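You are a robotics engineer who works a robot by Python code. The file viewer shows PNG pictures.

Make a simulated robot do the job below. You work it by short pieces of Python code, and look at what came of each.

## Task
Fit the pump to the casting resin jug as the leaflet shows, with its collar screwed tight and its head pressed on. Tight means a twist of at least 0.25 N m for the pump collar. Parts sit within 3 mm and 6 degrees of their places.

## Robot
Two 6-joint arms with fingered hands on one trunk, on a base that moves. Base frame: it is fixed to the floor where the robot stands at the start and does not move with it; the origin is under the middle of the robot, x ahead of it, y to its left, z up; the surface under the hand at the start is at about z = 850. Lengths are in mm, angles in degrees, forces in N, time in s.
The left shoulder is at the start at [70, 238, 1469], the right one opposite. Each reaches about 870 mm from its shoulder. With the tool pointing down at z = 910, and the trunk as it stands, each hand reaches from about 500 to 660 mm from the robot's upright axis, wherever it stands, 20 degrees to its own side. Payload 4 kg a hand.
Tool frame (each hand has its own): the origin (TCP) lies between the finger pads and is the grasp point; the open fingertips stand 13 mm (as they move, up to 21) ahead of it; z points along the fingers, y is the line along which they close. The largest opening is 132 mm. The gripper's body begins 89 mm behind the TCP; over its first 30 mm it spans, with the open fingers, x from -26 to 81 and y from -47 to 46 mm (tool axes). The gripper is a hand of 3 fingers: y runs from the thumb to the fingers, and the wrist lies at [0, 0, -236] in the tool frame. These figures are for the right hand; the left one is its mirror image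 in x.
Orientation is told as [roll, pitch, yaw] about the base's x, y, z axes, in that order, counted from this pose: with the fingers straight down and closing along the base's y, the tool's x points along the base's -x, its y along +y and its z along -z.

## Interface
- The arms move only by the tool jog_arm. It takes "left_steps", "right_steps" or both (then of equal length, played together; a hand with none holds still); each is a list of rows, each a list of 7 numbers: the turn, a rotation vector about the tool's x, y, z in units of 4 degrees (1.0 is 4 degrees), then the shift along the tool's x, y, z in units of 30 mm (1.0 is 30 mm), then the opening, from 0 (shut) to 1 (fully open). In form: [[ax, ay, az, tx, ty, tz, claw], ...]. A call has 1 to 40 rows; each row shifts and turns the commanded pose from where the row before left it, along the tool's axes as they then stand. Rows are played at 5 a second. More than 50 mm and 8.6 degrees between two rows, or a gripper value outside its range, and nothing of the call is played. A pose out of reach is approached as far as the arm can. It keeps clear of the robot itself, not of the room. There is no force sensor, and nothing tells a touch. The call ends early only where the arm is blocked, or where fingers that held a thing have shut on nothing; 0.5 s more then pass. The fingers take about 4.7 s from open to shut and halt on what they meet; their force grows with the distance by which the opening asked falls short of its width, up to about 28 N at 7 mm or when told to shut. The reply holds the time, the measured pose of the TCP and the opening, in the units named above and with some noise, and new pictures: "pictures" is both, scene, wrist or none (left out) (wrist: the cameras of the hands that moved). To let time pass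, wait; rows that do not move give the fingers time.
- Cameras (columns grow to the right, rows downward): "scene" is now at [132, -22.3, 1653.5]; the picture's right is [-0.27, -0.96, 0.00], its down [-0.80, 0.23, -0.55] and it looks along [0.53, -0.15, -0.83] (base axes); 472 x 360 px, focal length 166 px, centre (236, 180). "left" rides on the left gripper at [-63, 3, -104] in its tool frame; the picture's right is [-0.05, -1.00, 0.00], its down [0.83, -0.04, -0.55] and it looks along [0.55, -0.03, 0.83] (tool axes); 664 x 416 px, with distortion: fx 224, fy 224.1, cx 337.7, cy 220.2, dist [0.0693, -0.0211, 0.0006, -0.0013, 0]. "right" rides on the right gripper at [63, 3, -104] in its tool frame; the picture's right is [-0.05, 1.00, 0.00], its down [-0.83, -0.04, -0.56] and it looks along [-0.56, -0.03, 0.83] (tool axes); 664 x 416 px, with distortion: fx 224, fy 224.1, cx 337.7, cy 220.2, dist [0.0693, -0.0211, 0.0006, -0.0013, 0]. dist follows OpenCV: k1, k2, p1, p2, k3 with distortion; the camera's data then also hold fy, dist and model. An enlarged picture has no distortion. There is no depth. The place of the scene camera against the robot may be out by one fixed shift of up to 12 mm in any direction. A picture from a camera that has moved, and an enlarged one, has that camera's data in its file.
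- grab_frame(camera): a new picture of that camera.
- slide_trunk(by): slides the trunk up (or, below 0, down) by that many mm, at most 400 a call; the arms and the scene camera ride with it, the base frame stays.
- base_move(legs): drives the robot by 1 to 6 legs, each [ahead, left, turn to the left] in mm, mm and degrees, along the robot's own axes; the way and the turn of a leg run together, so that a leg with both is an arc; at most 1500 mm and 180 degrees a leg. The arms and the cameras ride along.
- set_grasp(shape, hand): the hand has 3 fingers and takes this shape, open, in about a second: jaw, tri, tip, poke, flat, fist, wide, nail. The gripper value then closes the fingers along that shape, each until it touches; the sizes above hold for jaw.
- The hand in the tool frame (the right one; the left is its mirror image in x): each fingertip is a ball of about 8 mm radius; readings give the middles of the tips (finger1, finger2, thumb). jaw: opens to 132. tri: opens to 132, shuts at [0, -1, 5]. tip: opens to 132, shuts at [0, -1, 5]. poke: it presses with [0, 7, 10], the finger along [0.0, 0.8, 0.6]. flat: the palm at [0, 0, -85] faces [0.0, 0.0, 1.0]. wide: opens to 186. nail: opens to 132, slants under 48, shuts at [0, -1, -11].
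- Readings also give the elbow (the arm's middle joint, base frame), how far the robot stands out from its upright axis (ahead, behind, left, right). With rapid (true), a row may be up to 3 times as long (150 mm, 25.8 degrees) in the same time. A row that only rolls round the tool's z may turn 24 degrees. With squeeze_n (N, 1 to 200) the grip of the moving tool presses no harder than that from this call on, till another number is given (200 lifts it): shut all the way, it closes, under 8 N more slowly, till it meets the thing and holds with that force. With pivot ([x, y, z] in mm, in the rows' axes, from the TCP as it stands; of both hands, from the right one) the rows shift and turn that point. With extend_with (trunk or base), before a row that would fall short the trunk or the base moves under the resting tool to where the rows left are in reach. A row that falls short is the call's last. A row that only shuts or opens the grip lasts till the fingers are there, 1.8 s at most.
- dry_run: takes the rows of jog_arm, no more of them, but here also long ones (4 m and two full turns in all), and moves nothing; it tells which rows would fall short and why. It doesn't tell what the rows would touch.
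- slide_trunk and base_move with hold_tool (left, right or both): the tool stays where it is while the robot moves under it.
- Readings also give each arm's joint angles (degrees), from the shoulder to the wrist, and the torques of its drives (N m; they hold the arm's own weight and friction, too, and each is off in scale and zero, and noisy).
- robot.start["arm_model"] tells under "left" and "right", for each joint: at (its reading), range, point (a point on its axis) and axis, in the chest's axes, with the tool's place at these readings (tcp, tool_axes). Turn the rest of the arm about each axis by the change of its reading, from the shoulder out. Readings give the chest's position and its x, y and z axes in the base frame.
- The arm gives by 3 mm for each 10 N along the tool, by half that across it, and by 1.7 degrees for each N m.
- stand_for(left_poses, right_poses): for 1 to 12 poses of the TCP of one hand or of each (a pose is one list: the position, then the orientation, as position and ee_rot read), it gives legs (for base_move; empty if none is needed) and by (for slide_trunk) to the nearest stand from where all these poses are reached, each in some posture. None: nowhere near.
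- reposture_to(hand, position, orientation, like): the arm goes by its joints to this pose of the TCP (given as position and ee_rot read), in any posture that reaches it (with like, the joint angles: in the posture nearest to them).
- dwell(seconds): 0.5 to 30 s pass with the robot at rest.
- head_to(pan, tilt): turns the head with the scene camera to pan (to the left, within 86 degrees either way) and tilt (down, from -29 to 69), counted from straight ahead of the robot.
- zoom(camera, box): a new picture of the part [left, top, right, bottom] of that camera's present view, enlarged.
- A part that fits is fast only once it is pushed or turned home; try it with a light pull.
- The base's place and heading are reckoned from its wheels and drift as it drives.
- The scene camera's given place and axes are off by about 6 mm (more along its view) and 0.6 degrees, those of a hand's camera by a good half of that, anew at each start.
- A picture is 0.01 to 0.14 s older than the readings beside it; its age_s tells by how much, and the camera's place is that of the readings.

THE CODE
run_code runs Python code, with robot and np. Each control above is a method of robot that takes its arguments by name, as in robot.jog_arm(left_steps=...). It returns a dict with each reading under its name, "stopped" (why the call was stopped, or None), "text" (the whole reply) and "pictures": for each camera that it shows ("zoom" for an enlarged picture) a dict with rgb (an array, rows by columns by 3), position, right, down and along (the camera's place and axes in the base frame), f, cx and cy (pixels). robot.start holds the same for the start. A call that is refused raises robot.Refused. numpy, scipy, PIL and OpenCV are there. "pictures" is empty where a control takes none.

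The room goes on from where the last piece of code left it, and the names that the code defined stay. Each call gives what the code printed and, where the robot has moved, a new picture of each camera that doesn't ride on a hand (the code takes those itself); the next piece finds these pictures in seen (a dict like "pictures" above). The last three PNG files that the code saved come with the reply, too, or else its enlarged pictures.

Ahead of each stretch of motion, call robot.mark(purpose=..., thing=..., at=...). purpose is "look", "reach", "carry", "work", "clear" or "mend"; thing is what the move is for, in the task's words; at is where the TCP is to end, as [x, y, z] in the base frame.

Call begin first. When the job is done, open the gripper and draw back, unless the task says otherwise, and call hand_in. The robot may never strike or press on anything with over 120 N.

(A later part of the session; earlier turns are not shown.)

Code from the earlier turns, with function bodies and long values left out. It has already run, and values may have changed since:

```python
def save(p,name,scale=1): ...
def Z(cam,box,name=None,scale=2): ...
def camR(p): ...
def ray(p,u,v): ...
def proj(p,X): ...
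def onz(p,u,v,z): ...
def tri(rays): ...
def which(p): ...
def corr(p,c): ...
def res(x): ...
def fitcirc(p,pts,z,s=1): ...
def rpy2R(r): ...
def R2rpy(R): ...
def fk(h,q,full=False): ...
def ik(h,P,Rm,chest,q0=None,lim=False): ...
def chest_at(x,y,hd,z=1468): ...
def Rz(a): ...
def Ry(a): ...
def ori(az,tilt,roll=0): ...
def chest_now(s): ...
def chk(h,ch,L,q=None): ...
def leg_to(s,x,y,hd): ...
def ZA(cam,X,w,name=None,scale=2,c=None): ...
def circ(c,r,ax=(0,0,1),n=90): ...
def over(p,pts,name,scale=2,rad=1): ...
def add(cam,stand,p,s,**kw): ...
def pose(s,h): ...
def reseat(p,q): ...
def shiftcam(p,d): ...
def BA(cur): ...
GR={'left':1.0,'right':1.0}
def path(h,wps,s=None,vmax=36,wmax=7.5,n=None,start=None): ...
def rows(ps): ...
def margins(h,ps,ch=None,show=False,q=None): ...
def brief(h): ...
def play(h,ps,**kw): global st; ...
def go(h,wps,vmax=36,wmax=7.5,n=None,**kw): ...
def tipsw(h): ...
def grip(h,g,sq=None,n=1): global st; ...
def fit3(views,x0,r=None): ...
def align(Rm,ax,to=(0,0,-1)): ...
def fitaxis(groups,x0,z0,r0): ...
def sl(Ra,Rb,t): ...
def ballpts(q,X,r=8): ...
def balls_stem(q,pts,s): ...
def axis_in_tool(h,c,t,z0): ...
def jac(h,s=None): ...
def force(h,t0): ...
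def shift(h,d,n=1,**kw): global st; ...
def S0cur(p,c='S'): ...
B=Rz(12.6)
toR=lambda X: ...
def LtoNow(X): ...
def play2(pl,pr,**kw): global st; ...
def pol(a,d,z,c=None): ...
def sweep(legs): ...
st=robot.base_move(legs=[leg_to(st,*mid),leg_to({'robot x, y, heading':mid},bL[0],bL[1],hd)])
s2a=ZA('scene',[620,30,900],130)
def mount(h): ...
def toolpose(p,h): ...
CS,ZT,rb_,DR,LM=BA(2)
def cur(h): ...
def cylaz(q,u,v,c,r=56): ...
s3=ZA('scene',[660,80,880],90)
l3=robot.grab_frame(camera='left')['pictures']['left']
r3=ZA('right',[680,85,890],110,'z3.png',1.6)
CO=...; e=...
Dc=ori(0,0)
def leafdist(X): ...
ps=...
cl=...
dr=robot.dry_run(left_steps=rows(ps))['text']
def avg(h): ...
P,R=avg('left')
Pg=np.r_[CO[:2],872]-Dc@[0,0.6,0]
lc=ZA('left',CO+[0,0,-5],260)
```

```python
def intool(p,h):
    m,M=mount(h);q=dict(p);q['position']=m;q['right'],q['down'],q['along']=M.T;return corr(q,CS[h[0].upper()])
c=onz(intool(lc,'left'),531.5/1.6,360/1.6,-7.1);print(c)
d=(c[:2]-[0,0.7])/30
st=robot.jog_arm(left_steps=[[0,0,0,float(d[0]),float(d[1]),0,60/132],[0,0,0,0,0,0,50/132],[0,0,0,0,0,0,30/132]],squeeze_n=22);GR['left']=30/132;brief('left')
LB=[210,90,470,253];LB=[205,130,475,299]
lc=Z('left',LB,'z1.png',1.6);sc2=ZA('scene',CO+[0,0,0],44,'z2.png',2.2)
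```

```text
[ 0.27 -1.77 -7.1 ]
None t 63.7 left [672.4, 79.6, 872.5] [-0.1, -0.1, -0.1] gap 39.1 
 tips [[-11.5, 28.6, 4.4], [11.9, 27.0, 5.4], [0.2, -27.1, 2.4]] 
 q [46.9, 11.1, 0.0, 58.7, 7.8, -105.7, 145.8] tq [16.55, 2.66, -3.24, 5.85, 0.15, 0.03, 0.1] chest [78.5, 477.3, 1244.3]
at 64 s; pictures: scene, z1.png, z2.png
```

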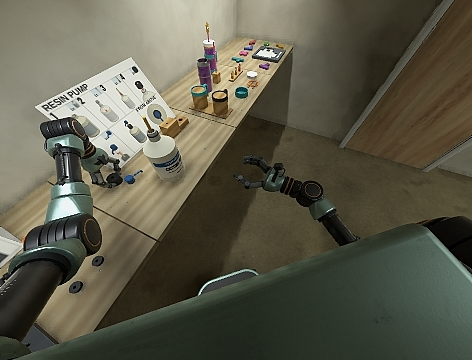

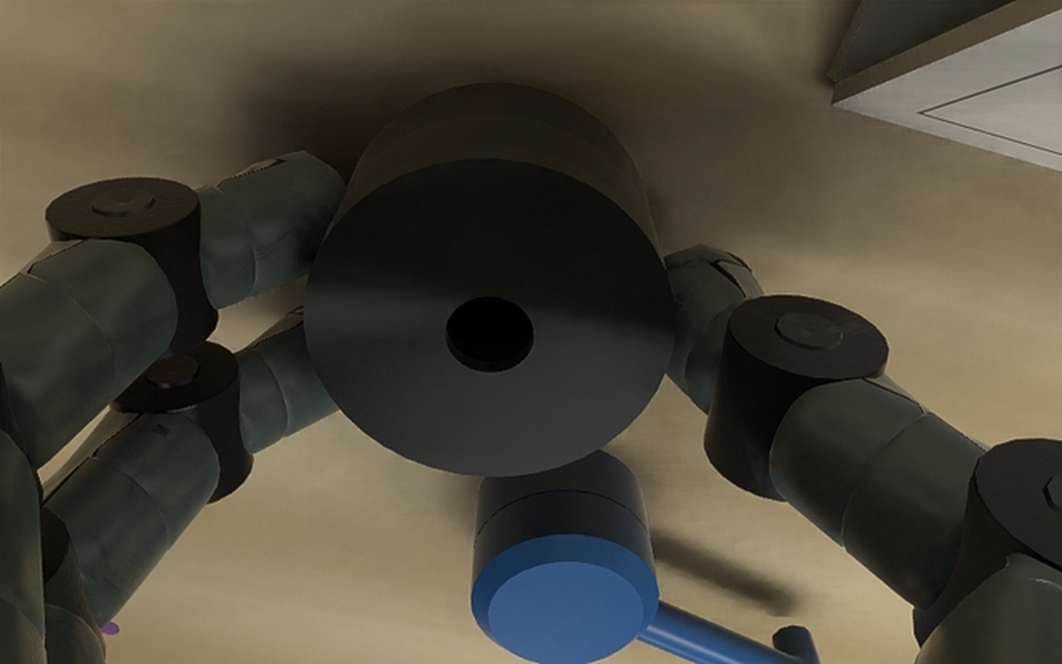

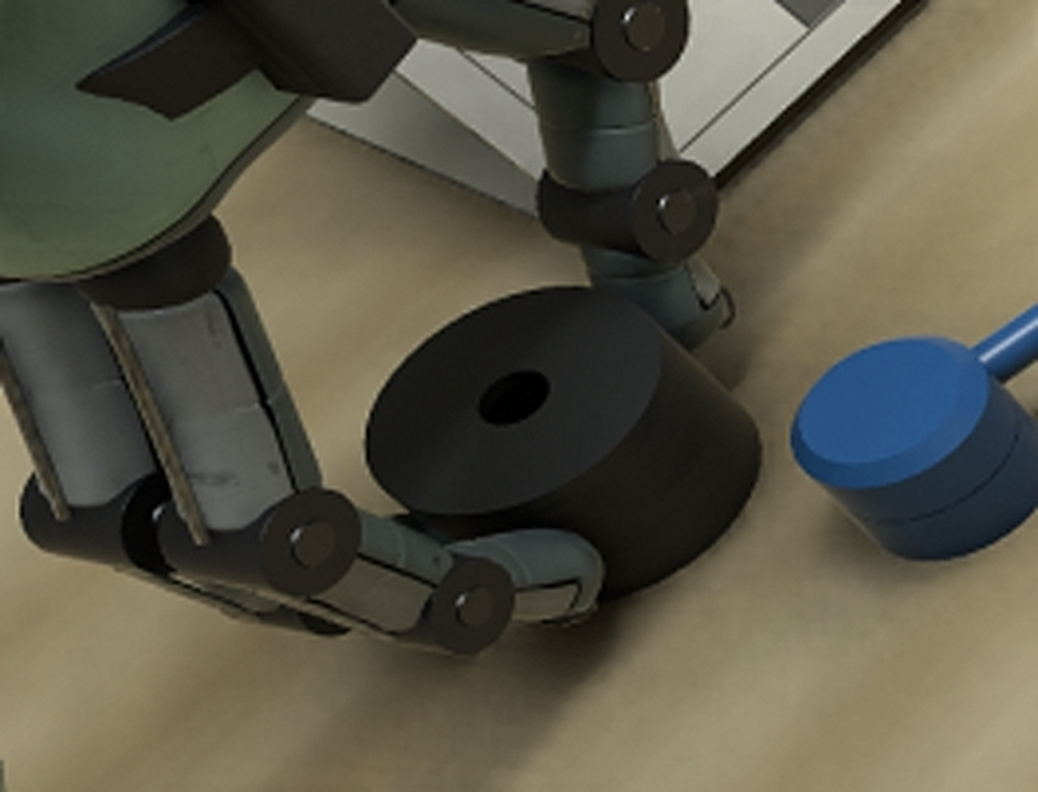

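```python
robot.mark(purpose='carry',thing='pump collar',at=[469,-14,1070])
st=robot.slide_trunk(by=228);brief('left');brief('right')
lc2=Z('left',LB,'z1.png',1.6);P,R=cur('left')
sc3=ZA('scene',P+[0,0,-8],36,'z2.png',2.2);rc3=ZA('right',[560,30,1095],150,'z3.png',1.8)
```

```text
None t 67.0 left [672.2, 78.9, 1098.7] [-0.1, -0.1, -0.1] gap 39.1 
 tips [[-11.5, 28.6, 4.4], [11.9, 27.0, 5.4], [0.2, -27.1, 2.4]] 
 q [46.8, 11.1, 0.0, 58.9, 7.8, -105.8, 145.8] tq [17.16, 2.53, -3.08, 6.07, 0.18, -0.07, 0.11] chest [78.9, 476.4, 1470.9]
None t 67.0 right [167.2, -8.7, 1188.6] [-46.5, 89.8, 118.8] gap 59.0 
 tips [[11.5, 38.6, 5.6], [-12.5, 38.2, 5.9], [-0.2, -38.2, 3.7]] 
 q [-20.6, 25.5, 0.0, 117.8, 107.1, -35.6, 8.2] tq [3.39, 5.28, 0.15, 5.86, 0.54, 0.24, 0.01] chest [78.9, 476.4, 1470.9]
at 67 s; pictures: scene, z1.png, z2.png, z3.png
```

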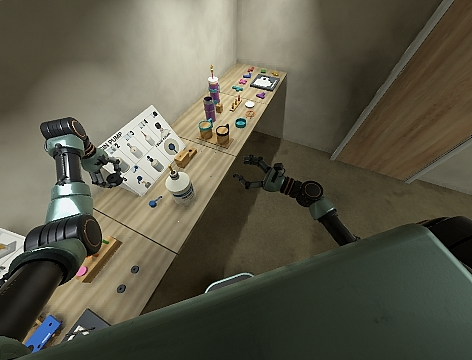

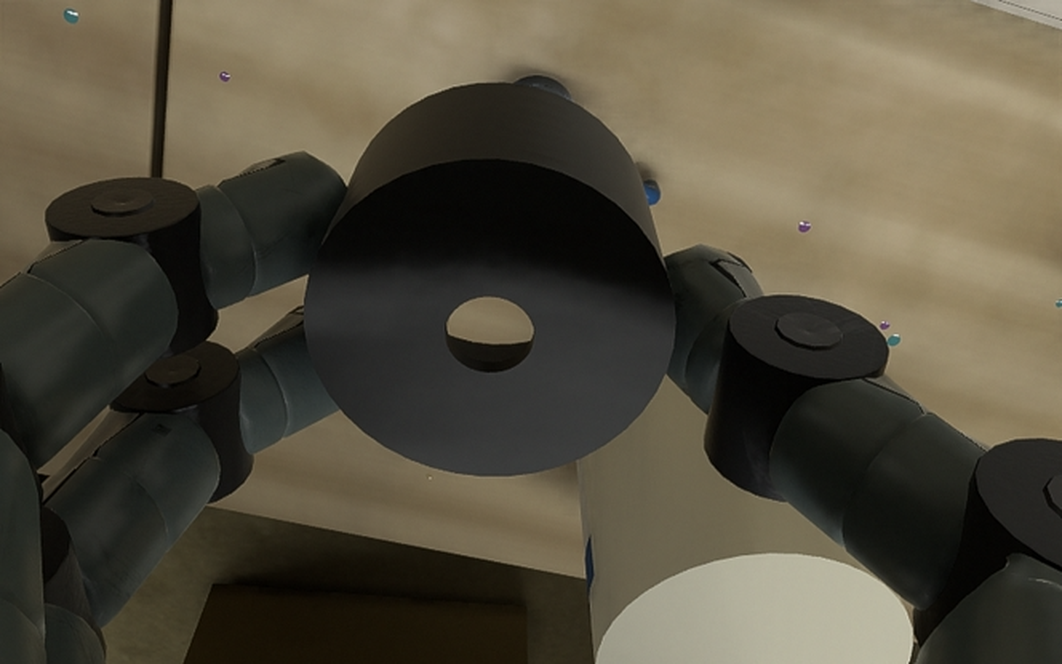

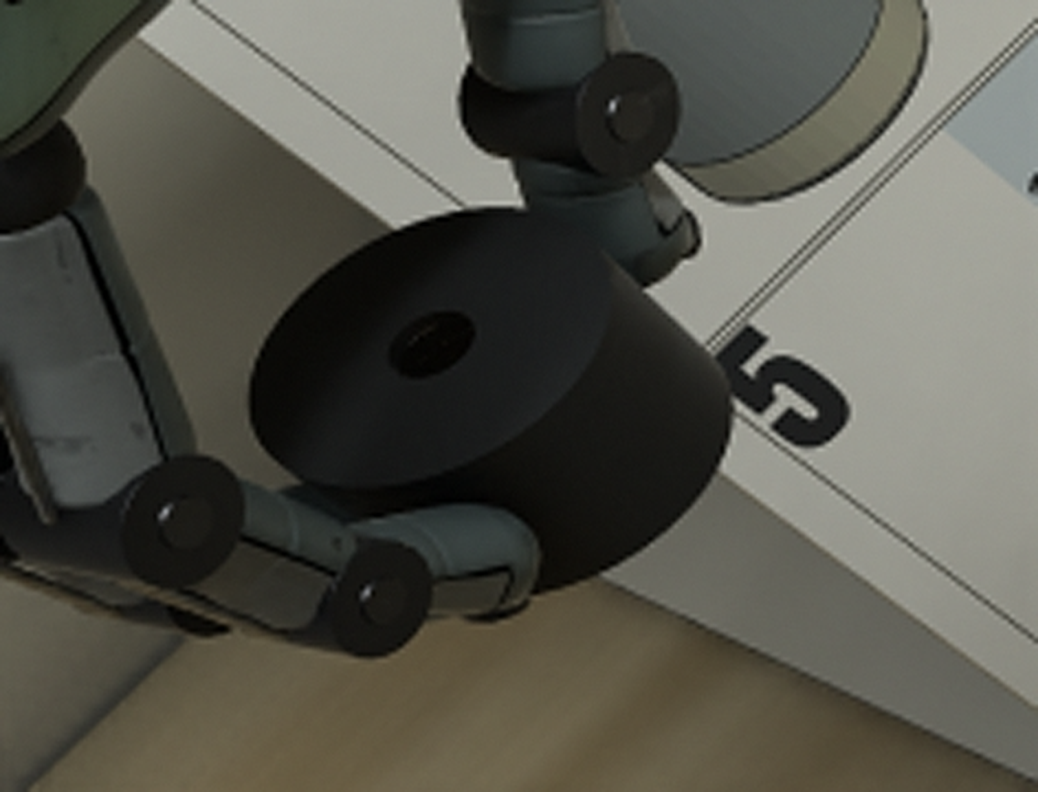

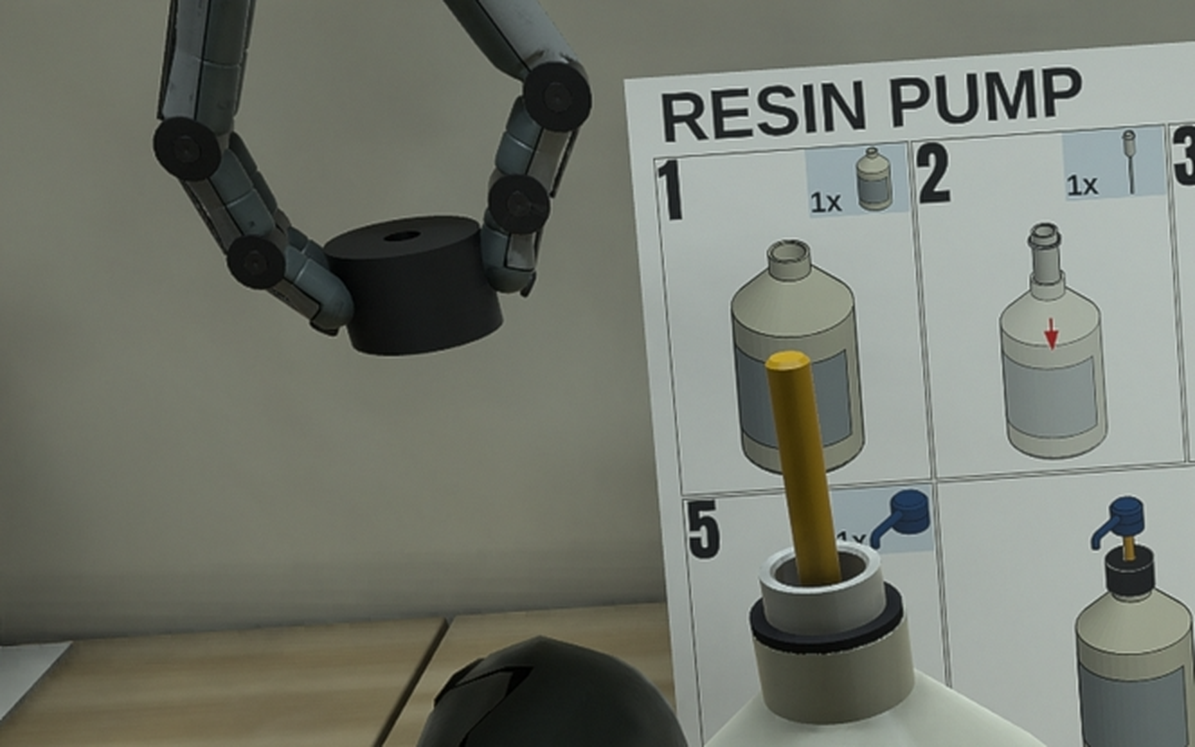

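```python
qt=intool(lc2,'left');ch_top=onz(qt,490/1.6,334/1.6,-6.8);print('hole in tool',ch_top,fitcirc(qt,[(304,318),(676,316),(490,158),(490,476)],-6.8,1.6),fitcirc(qt,[(497,82),(430,94),(565,94),(372,138),(620,137)],22.5,1.6))
s4=ZA('scene',[469,-14,1090],30)
ST,e=tri([ray(corr(rc3,CS['R']),787.5/1.8,357.5/1.8),ray(corr(s2a,CS['S']),753/2.6,14/2.6)]);print('stem top',ST,e)
Dj=ori(3,0);P,R=avg('left');shL=np.array([319,532,0.])
Pov=np.r_[ST[:2],1153]-Dj@np.r_[ch_top[:2],0]
pl=path('left',[(pol(-62,571,1140,shL),None,None),(pol(-69,569,1152,shL),Dj,None),(Pov,Dj,None)],n=15,start=(P,R))
pr=path('right',[((331,-39,1110),ori(10,88,180),132)],n=15,start=avg('right'))
dr=robot.dry_run(left_steps=rows(pl),right_steps=rows(pr))['text'];print(dr,margins('left',pl),margins('right',pr))
if dr.startswith('every'):
    play2(pl,pr)
    lc4=ZA('left',ST+[0,0,10],260,'z1.png',1.6);sc4=ZA('scene',ST+[0,0,-10],44,'z2.png',2.4);rc4=ZA('right',ST+[0,0,-10],210,'z3.png',1.8)
```

```text
hole in tool [-0.64  1.76 -6.8 ] [-0.38  1.67 23.97] [-0.28  1.18 24.15]
stem top [ 470.73  -15.14 1119.02] [1.33, 1.33]
every row is in reach
left fingertips at the last pose, as now bent (base frame): [[481.0, 13.0, 1150.0], [457.0, 10.0, 1150.0], [472.0, -44.0, 1152.0]]
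right fingertips at the last pose, as now bent (base frame): [[343.0, -74.0, 1122.0], [342.0, -75.0, 1098.0], [328.0, 1.0, 1110.0]] [10.1, 9.5, 8.3, 7.1, 6.0, 5.0, 4.1, 3.4, 2.8, 2.2, 1.8, 1.6, 1.6, 1.7, 1.8, 1.9] [26.9, 28.0, 30.2, 32.9, 35.8, 37.3, 35.3, 33.5, 31.8, 30.3, 28.8, 27.5, 26.3, 25.2, 24.4, 23.9]
None t 70.5 left [471.2, -18.8, 1153.3] [0.5, 0.0, 3.0] gap 39.1 
 tips [[-11.5, 28.6, 4.4], [11.9, 27.0, 5.4], [0.2, -27.1, 2.4]] 
 q [49.0, -14.9, 0.0, 64.3, -10.7, -114.1, 161.9] tq [17.09, -2.49, -3.36, 5.46, 0.22, 0.02, 0.1] chest [79.6, 476.2, 1471.3]
None t 70.5 right [329.7, -37.4, 1111.1] [-1.6, 87.9, -172.0] gap 131.5 
 tips [[11.8, 74.2, 4.6], [-12.0, 73.7, 4.9], [0.1, -75.0, 4.0]] 
 q [15.6, 1.0, 0.0, 70.8, 90.0, -72.0, -3.2] tq [12.26, 0.07, 0.31, 5.9, 0.84, -0.11, 0.02] chest [79.6, 476.2, 1471.3]
at 70 s; pictures: scene, z1.png, z2.png, z3.png
```

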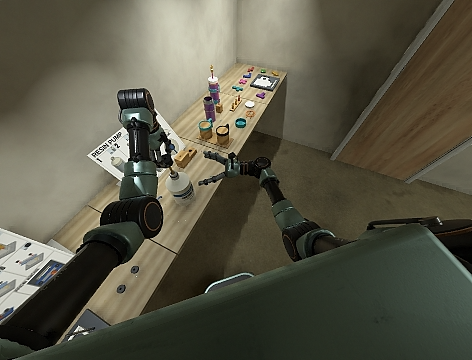

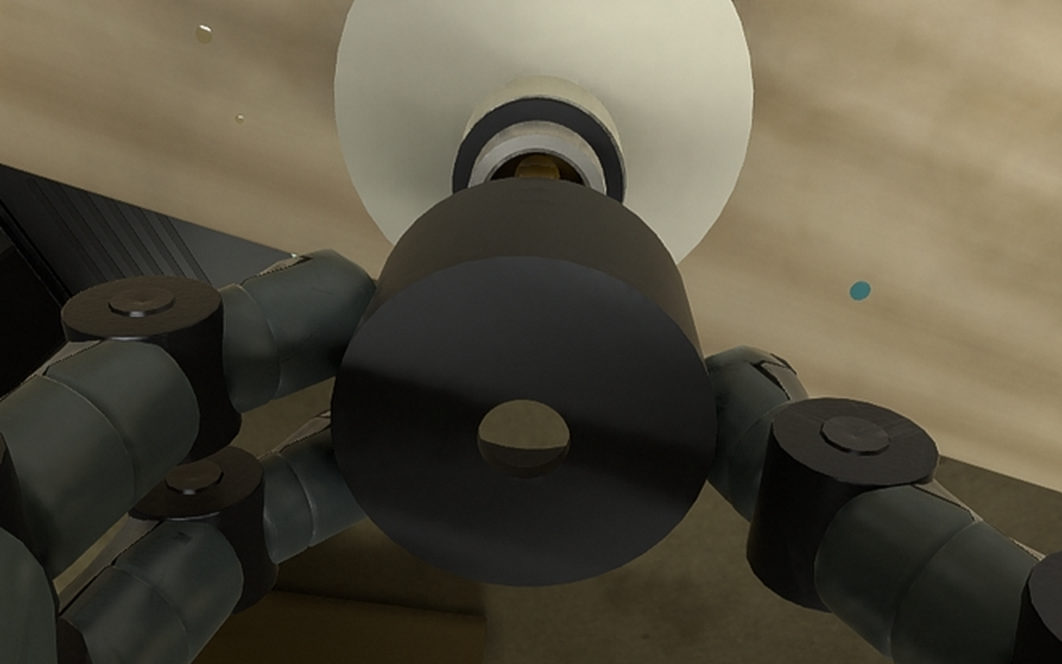

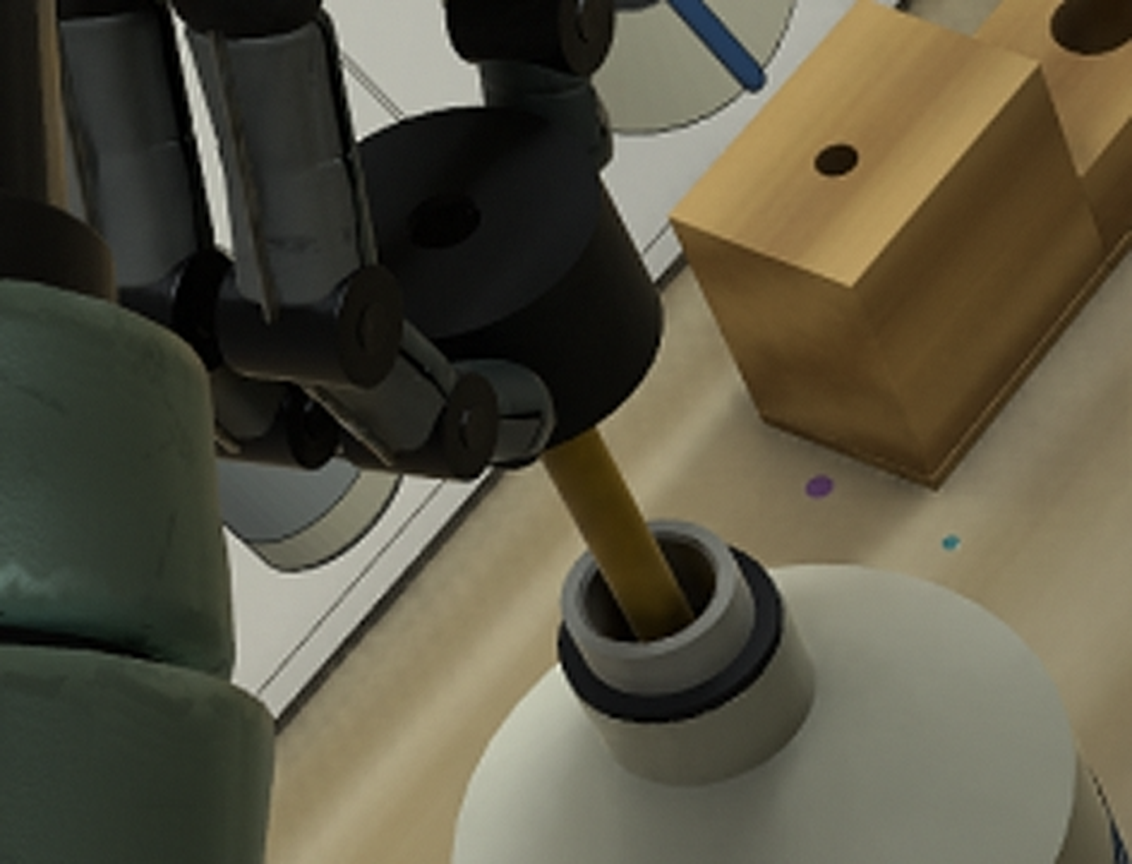

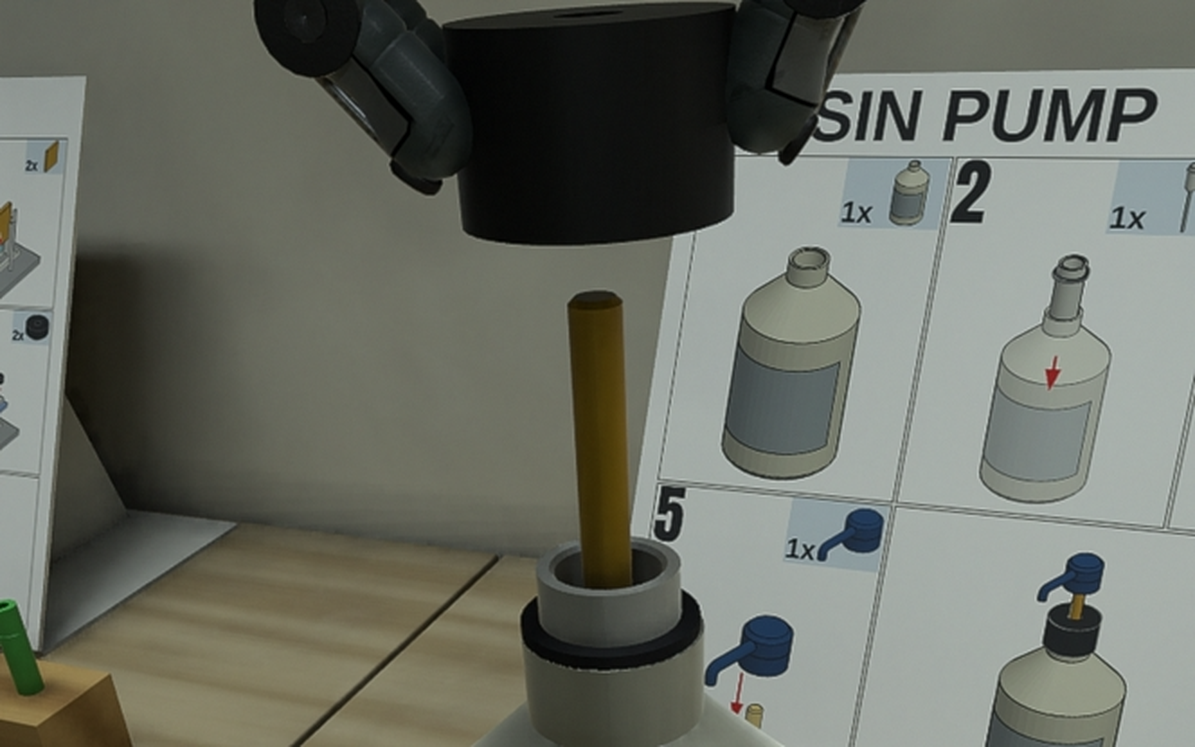

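```python
qr=corr(rc4,CS['R']);qs=corr(sc4,CS['S'])
bo,e=tri([ray(qr,608.5/1.8,566/1.8),ray(qs,649.5/2.4,588/2.4)]);print('bore',bo,e)
ho,e=tri([ray(qr,588/1.8,14/1.8),ray(qs,445/2.4,221/2.4)]);print('hole',ho,e)
c,t,r,e=fitaxis([(0,qr,[(568,305),(581,575),(623,305),(632,575)],1.8),(0,qs,[(545,457),(634,630),(596,427),(690,612)],2.4)],bo[:2],1119,[5]);print('stem',c,t,r,e)
print('stem top z',tri([ray(qr,595/1.8,296/1.8),(np.r_[c,0],np.array([0,0,1.]))]))
print('collar',fitaxis([(0,qr,[(443,30),(463,228),(736,8),(733,210)],1.8),(0,qs,[(604,185),(660,300)],2.4)],ho[:2],1155,[24]))
qt=intool(lc4,'left');P,R=avg('left')
print('flange in tool',fitcirc(qt,[(453,185),(625,185),(539,96),(478,122),(600,122)],P[2]-1058.5,1.6),'ring',fitcirc(qt,[(539,143),(490,165),(588,166),(476,187),(604,195)],P[2]-1068.5,1.6), 'hole',onz(qt,523.5/1.6,439/1.6,-6.8),R2rpy(R))
```

```text
bore [ 469.87  -14.89 1069.14] [1.34, 1.34]
hole [ 471.58  -14.98 1162.56] [1.29, 1.29]
stem [470.83 -15.3 ] [-0.44 -0.19] [4.85] 0.3066066823624318
stem top z (array([ 470.83,  -15.29, 1121.24]), [0.01, 0.01])
collar (array([473.21, -15.82]), array([0.17, 0.21]), array([23.37]), np.float64(0.02446255081132165))
flange in tool [-0.11  0.95 18.53] ring [ 1.92  0.8  13.8 ] hole [-0.53  1.81 -6.8 ] [0.42 0.05 3.02]
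at 70 s; pictures: none, as the robot has not moved
```

```python
P,R=avg('left');play('left',path('left',[(P+[-1.9,0.3,-3],Dj,None)],n=1,start=(P,R)))
st=robot.slide_trunk(by=-29);brief('left')
lc5=ZA('left',ST+[0,0,0],260,'z1.png',1.6);sc5=ZA('scene',ST+[0,0,-20],36,'z2.png',2.4);rc5=ZA('right',ST+[0,0,-20],170,'z3.png',1.8)
```

```text
None t 71.2 left [469.0, -16.8, 1151.2] [-0.4, -0.1, 2.9] gap 38.5 
 tips [[-12.2, 28.0, 5.3], [11.9, 27.0, 5.4], [0.1, -27.4, 3.9]] 
 q [48.0, -15.2, 0.0, 65.8, -11.0, -113.8, 161.8] tq [16.8, -2.16, -3.29, 5.26, 0.17, 0.01, 0.11] chest [79.5, 476.2, 1471.3]
None t 72.2 left [469.8, -16.8, 1122.7] [-0.4, -0.1, 3.1] gap 38.3 
 tips [[-12.2, 28.0, 5.3], [11.9, 27.0, 5.4], [0.1, -27.4, 3.9]] 
 q [47.9, -15.2, 0.0, 65.8, -11.1, -113.8, 161.8] tq [16.26, -3.01, -3.28, 5.31, 0.13, 0.13, 0.11] chest [78.6, 475.7, 1442.0]
at 72 s; pictures: scene, z1.png, z2.png, z3.png
```

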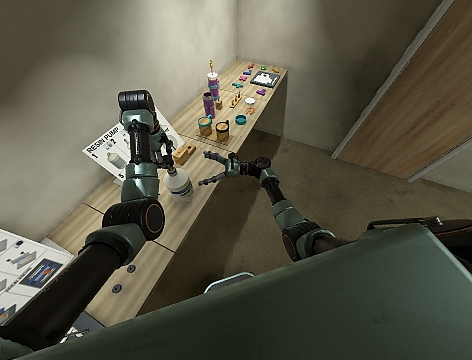

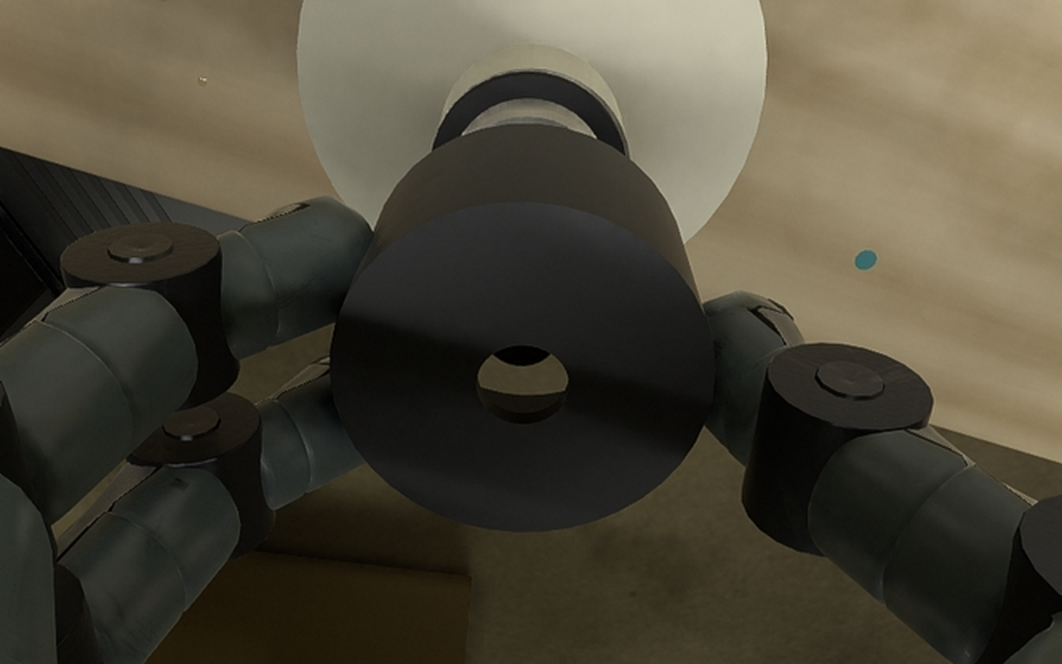

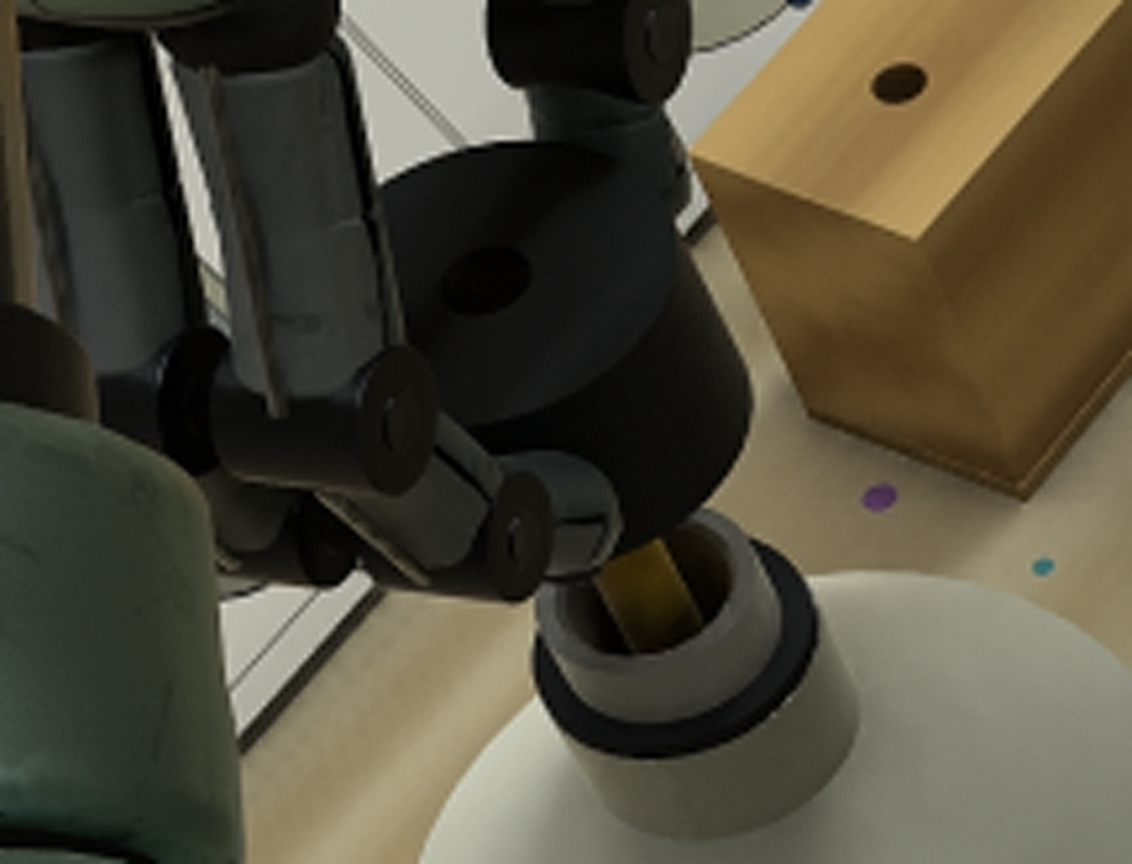

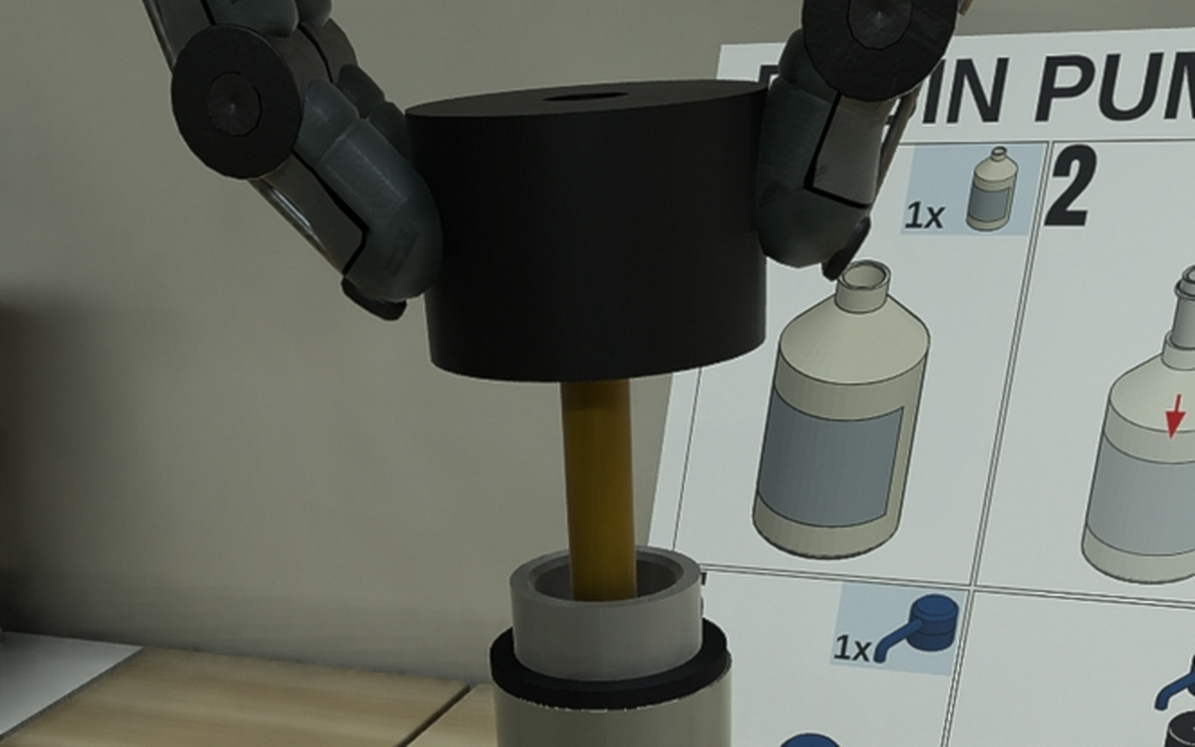

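```python
qr=corr(rc5,CS['R']);qs=corr(sc5,CS['S']);vert=(np.array([470.8,-15.2,0]),np.array([0,0,1.]))
zh=tri([ray(qr,586/1.8,96/1.8),vert])[0][2];zb=tri([ray(qr,606/1.8,572/1.8),vert])[0][2];print(zh,zb)
qr4=corr(rc4,CS['R']);zs=tri([ray(qr4,595/1.8,295.5/1.8),vert])[0][2]-tri([ray(qr4,608.5/1.8,565/1.8),vert])[0][2];print('stem above bore',zs)
gap=zh-zb-zs;qt=intool(lc5,'left');print('gap',gap,'hole',onz(qt,522.5/1.6,385/1.6,-6.8),'stem edge',onz(qt,521/1.6,366/1.6,-6.8+gap+1.5)-[4.9,0,0])
print('stem',fitaxis([(0,qr,[(560,390),(571,590),(630,390),(637,590)],1.8),(0,qs,[(597,582),(635,648),(664,543),(702,620)],2.4)],[470,-15],1085,[5]))
print('collar',fitaxis([(0,qr,[(405,114),(432,360),(768,90),(765,335)],1.8),(0,qs,[(684,245),(750,385)],2.4)],[470,-15],1120,[24]))
```

```text
1131.4332831980187 1069.837782640464
stem above bore 51.32025727587484
gap 10.275243281679877 hole [-0.63  1.17 -6.8 ] stem edge [-1.08  1.46  4.98]
stem (array([470.97, -14.74]), array([-0.05,  0.15]), array([4.92]), np.float64(0.2257288972293221))
collar (array([470.95, -15.21]), array([-0.57,  0.4 ]), array([23.41]), np.float64(0.048559020638773376))
at 72 s; pictures: none, as the robot has not moved
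```

```python
t0=np.array(st['left_joint torques'])
shift('left',[0.2,0.4,-11],3);F=force('left',t0);print(st['left_position'],F,st['stopped'])
if F[2]<3:
    st=robot.slide_trunk(by=-26);F=force('left',t0);brief('left');print(F)
lc5=Z('left',LB,'z1.png',1.6);sc5=ZA('scene',ST+[0,0,-40],36,'z2.png',2.4);rc5=ZA('right',ST+[0,0,-40],170,'z3.png',1.8)
```

```text
[469.6, -16.9, 1111.4] [ 0.24 -0.2  -1.81] None
None t 74.1 left [469.6, -16.5, 1085.4] [-0.4, -0.1, 3.1] gap 38.3 
 tips [[-12.2, 28.0, 5.3], [11.9, 27.0, 5.4], [0.1, -27.4, 3.9]] 
 q [47.2, -15.1, 0.0, 65.0, -11.0, -112.2, 161.8] tq [16.07, -3.05, -3.44, 5.21, 0.17, 0.13, 0.1] chest [78.4, 475.4, 1416.7]
[0.16 0.07 0.32]
at 74 s; pictures: scene, z1.png, z2.png, z3.png
```

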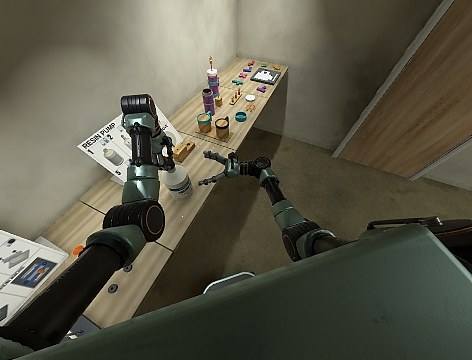

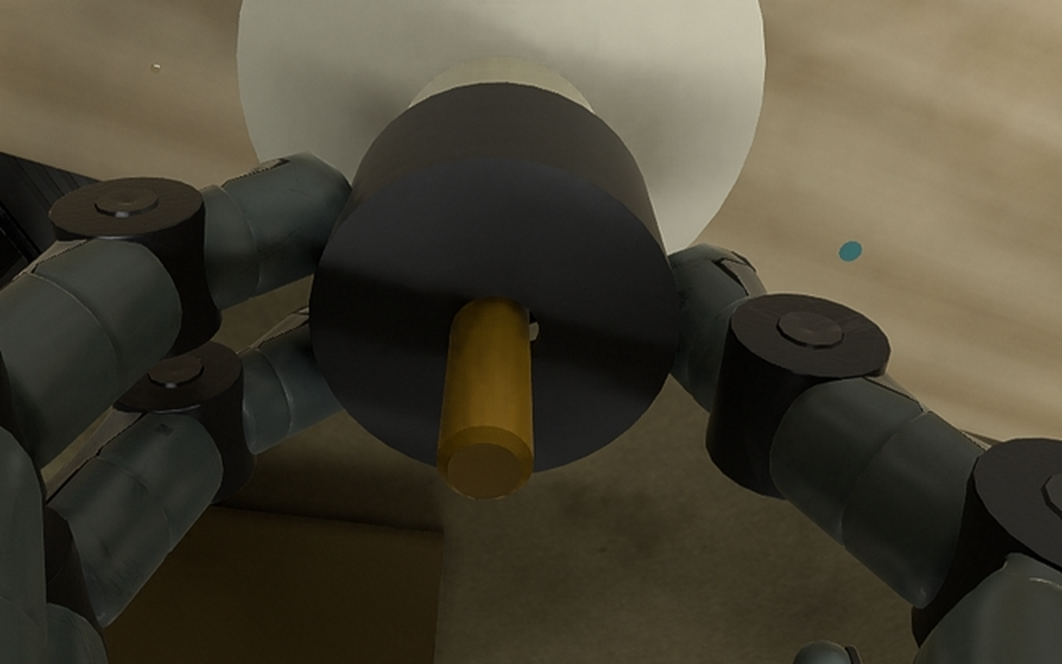

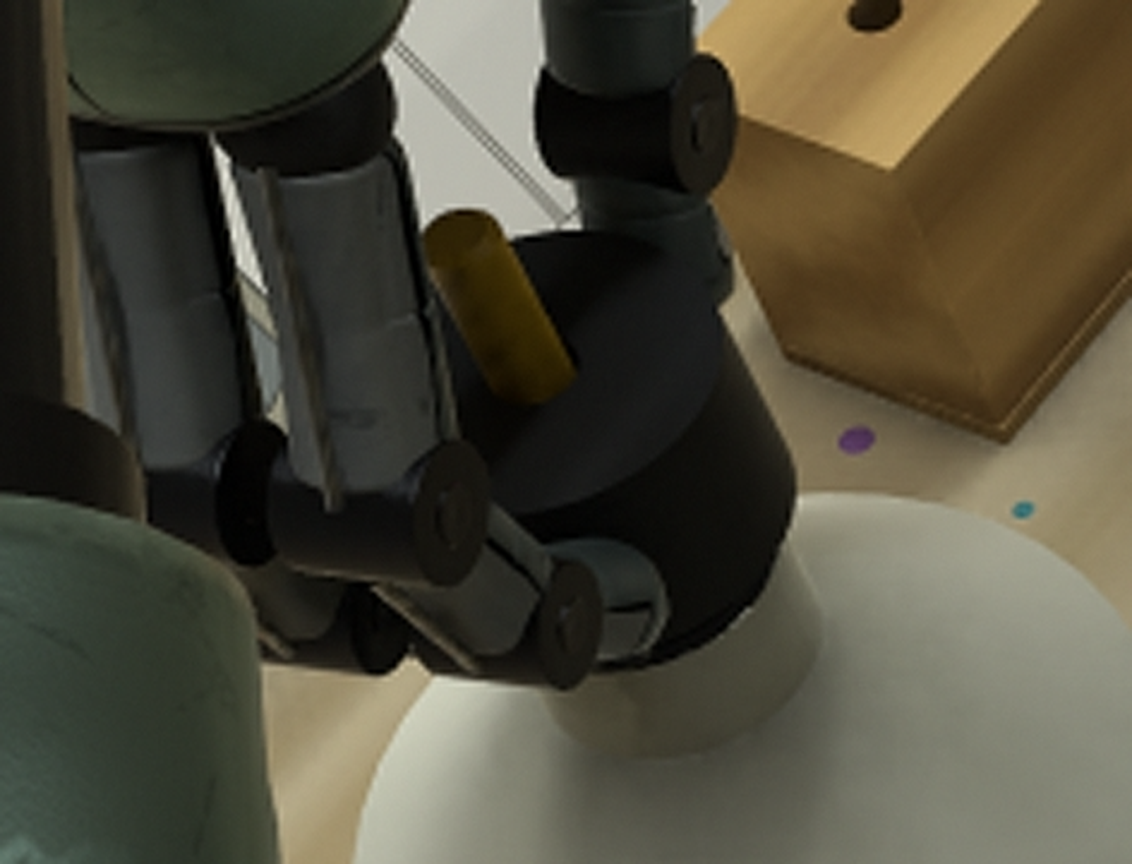

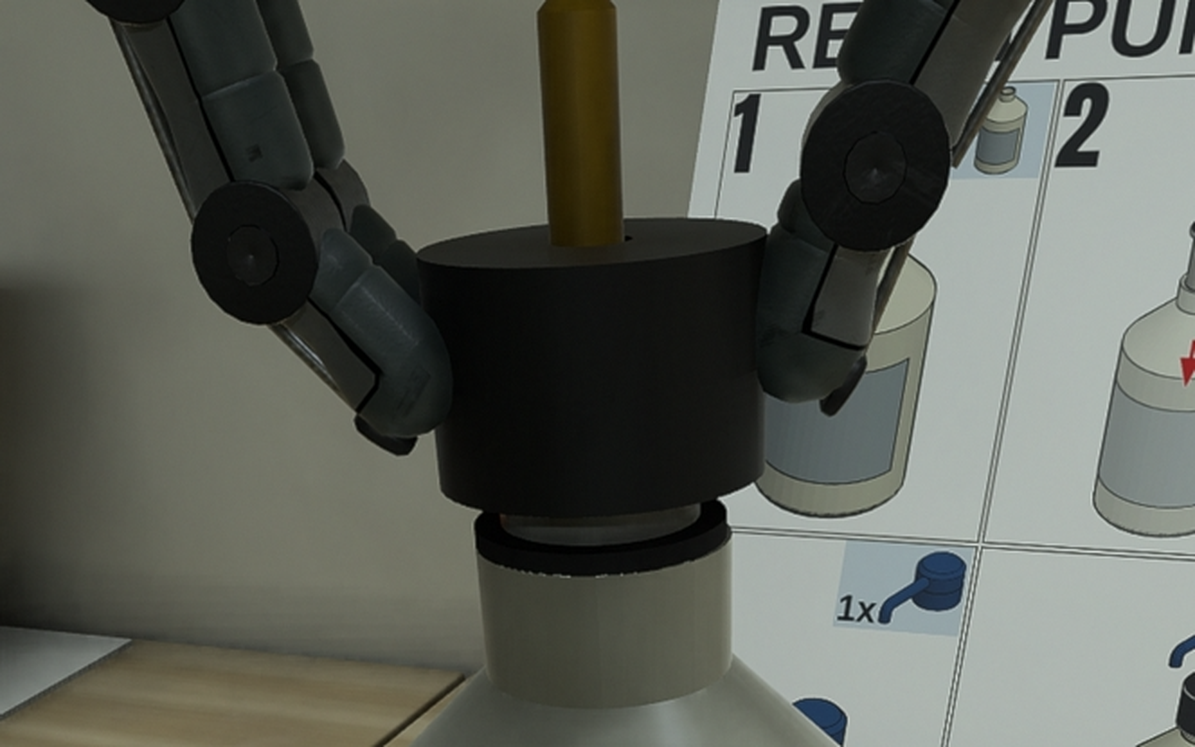

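```python
rj=ZA('right',[470,-15,960],260,'z1.png',1.8);sj2=ZA('scene',[470,-15,960],66,'z2.png',2.2)
JC=np.array([470.5,-14.8,0])
for az,tl in ((8,73),(9.5,75),(11,77)):
    Hh=ori(az,tl,180);Ph=JC+[0,0,978]-Hh@[0,-0.5,3]
    pr=path('right',[(Ph-Rz(az)@[75,0,-14],Hh,None),(Ph,Hh,None)],vmax=20,start=avg('right'))
    print(az,tl,robot.dry_run(right_steps=rows(pr))['text'],ik('right',Ph,Hh,chest_now(st),st['right_joint angles']))
```

```text
8 73 right hand would fall short: row 9, 10 (row 9: the arm would meet the robot's body; short by 16.0 mm and 0.0 degrees; the last pose is in reach with the trunk moved by -550.0 mm; with extend_with the robot looks for a place from which the rows are in reach)
right fingertips at the last pose, as now bent (base frame): [[487.0, -87.0, 989.0], [480.0, -88.0, 966.0], [462.0, 59.0, 977.0]] (array([ 30.75, -13.79,   0.  ,  41.76,  67.83, -56.52,  -8.71]), 1.2710574864626038e-13, 9.207115105253937)
9.5 75 every row is in reach
right fingertips at the last pose, as now bent (base frame): [[489.0, -87.0, 989.0], [483.0, -88.0, 966.0], [460.0, 59.0, 977.0]] (array([ 33.38, -12.97,   0.  ,  36.07,  72.79, -57.51, -13.83]), 3.815819576998806e-13, 10.029935282124898)
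11 77 every row is in reach
right fingertips at the last pose, as now bent (base frame): [[490.0, -86.0, 989.0], [485.0, -88.0, 965.0], [458.0, 59.0, 977.0]] (array([ 37.09, -12.19,   0.  ,  28.25,  78.22, -58.66, -19.98]), 2.49399488080602e-13, 10.809789593875742)
at 74 s; pictures: scene, z1.png, z2.png
```

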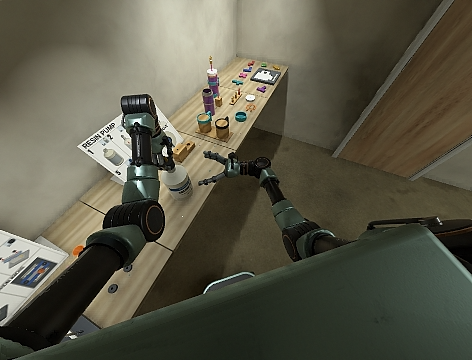

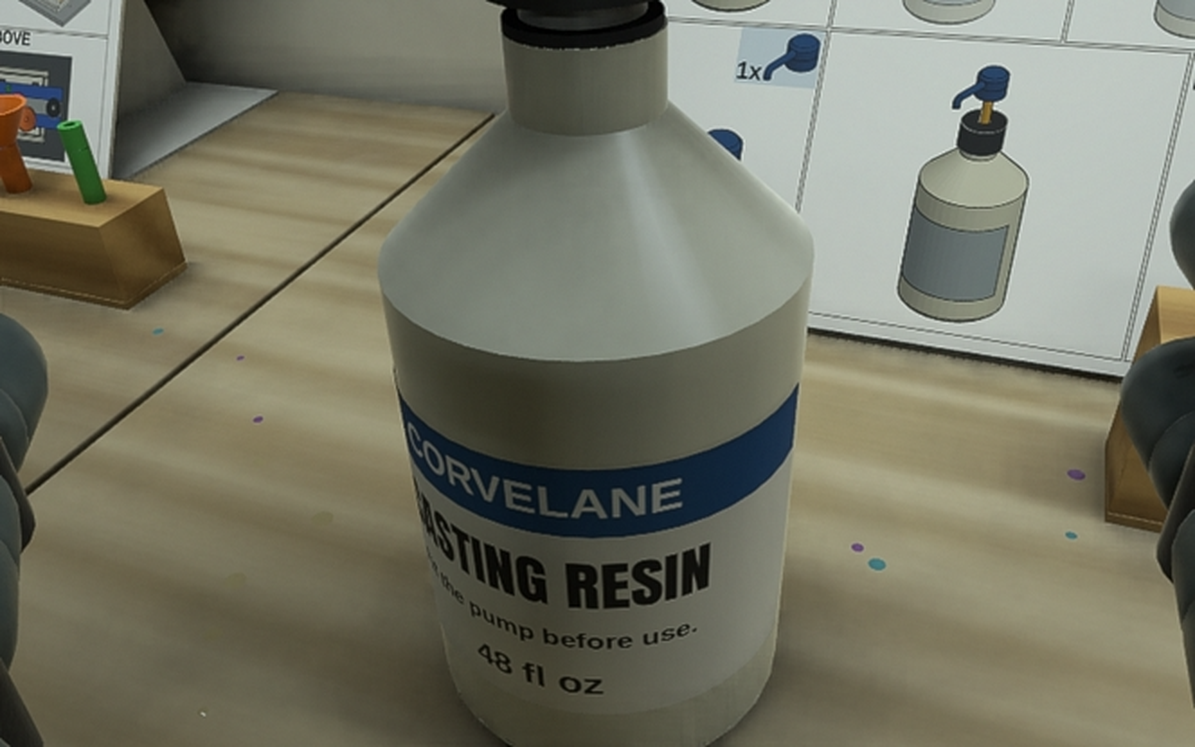

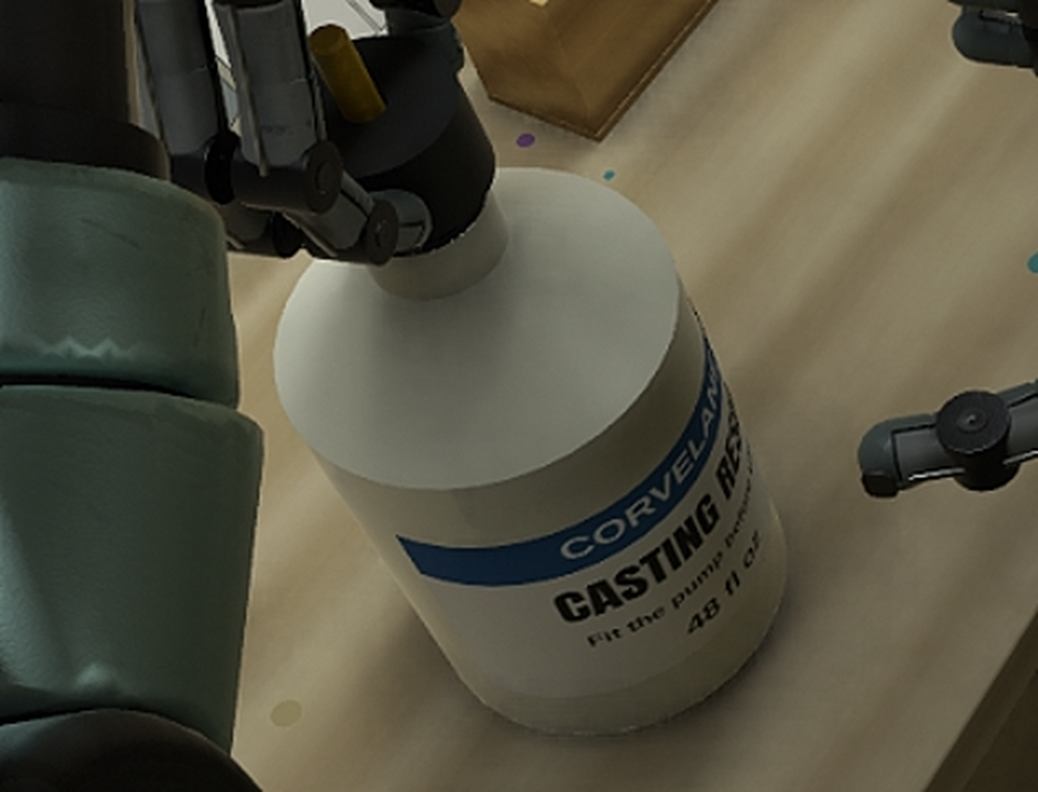

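```python
qr=corr(rj,CS['R']);qs=corr(sj2,CS['S'])
jc=fitaxis([(0,qr,[(380,280),(415,490),(450,680),(813,260),(793,460),(773,660)],1.8),(0,qs,[(330,480),(460,675),(690,295),(778,525)],2.2)],[470,-15],975,[56]);print(jc)
for z in(998,1001,1004):print(z,fitcirc(qr,[(378,268),(814,250),(590,361),(470,342),(720,338)],z,1.8))
JC=np.r_[jc[0],0];az=10.5;Hh=ori(az,76,180);Ph=JC+[0,0,977]-Hh@[0,-0.5,3]
robot.mark(purpose='reach',thing='casting resin jug',at=[float(v) for v in Ph])
play('right',path('right',[(Ph-Rz(az)@[80,0,-14],Hh,None),(Ph-Rz(az)@[45,0,-2],Hh,None)],vmax=14,start=avg('right')))
rj2=robot.grab_frame(camera='right')['pictures']['right'];over(corr(rj2,CS['R']),[circ(JC+[0,0,1001],56)],'r.png',1.8);lc5=Z('left',LB,'z1.png',1.2);print(avg('right')[0],Ph-Rz(az)@[45,0,-2])
```

```text
(array([470.34, -15.15]), array([-0.29, -0.15]), array([55.99]), np.float64(0.5549717333322874))
998 [476.18 -14.63  57.12]
1001 [470.34 -15.6   55.76]
1004 [464.49 -16.57  54.4 ]
None t 77.4 right [424.7, -25.2, 979.1] [0.0, 76.4, -169.5] gap 131.5 
 tips [[11.8, 74.2, 4.6], [-12.0, 73.7, 4.9], [0.1, -75.0, 4.0]] 
 q [27.3, -9.1, 0.0, 46.7, 74.0, -63.6, -11.0] tq [14.18, -2.11, 0.15, 5.6, 0.82, -0.2, 0.0] chest [80.1, 474.8, 1417.9]
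[424.91 -25.29 978.98] [423.32 -24.37 979.73]
at 77 s; pictures: scene, r.png, z1.png
```

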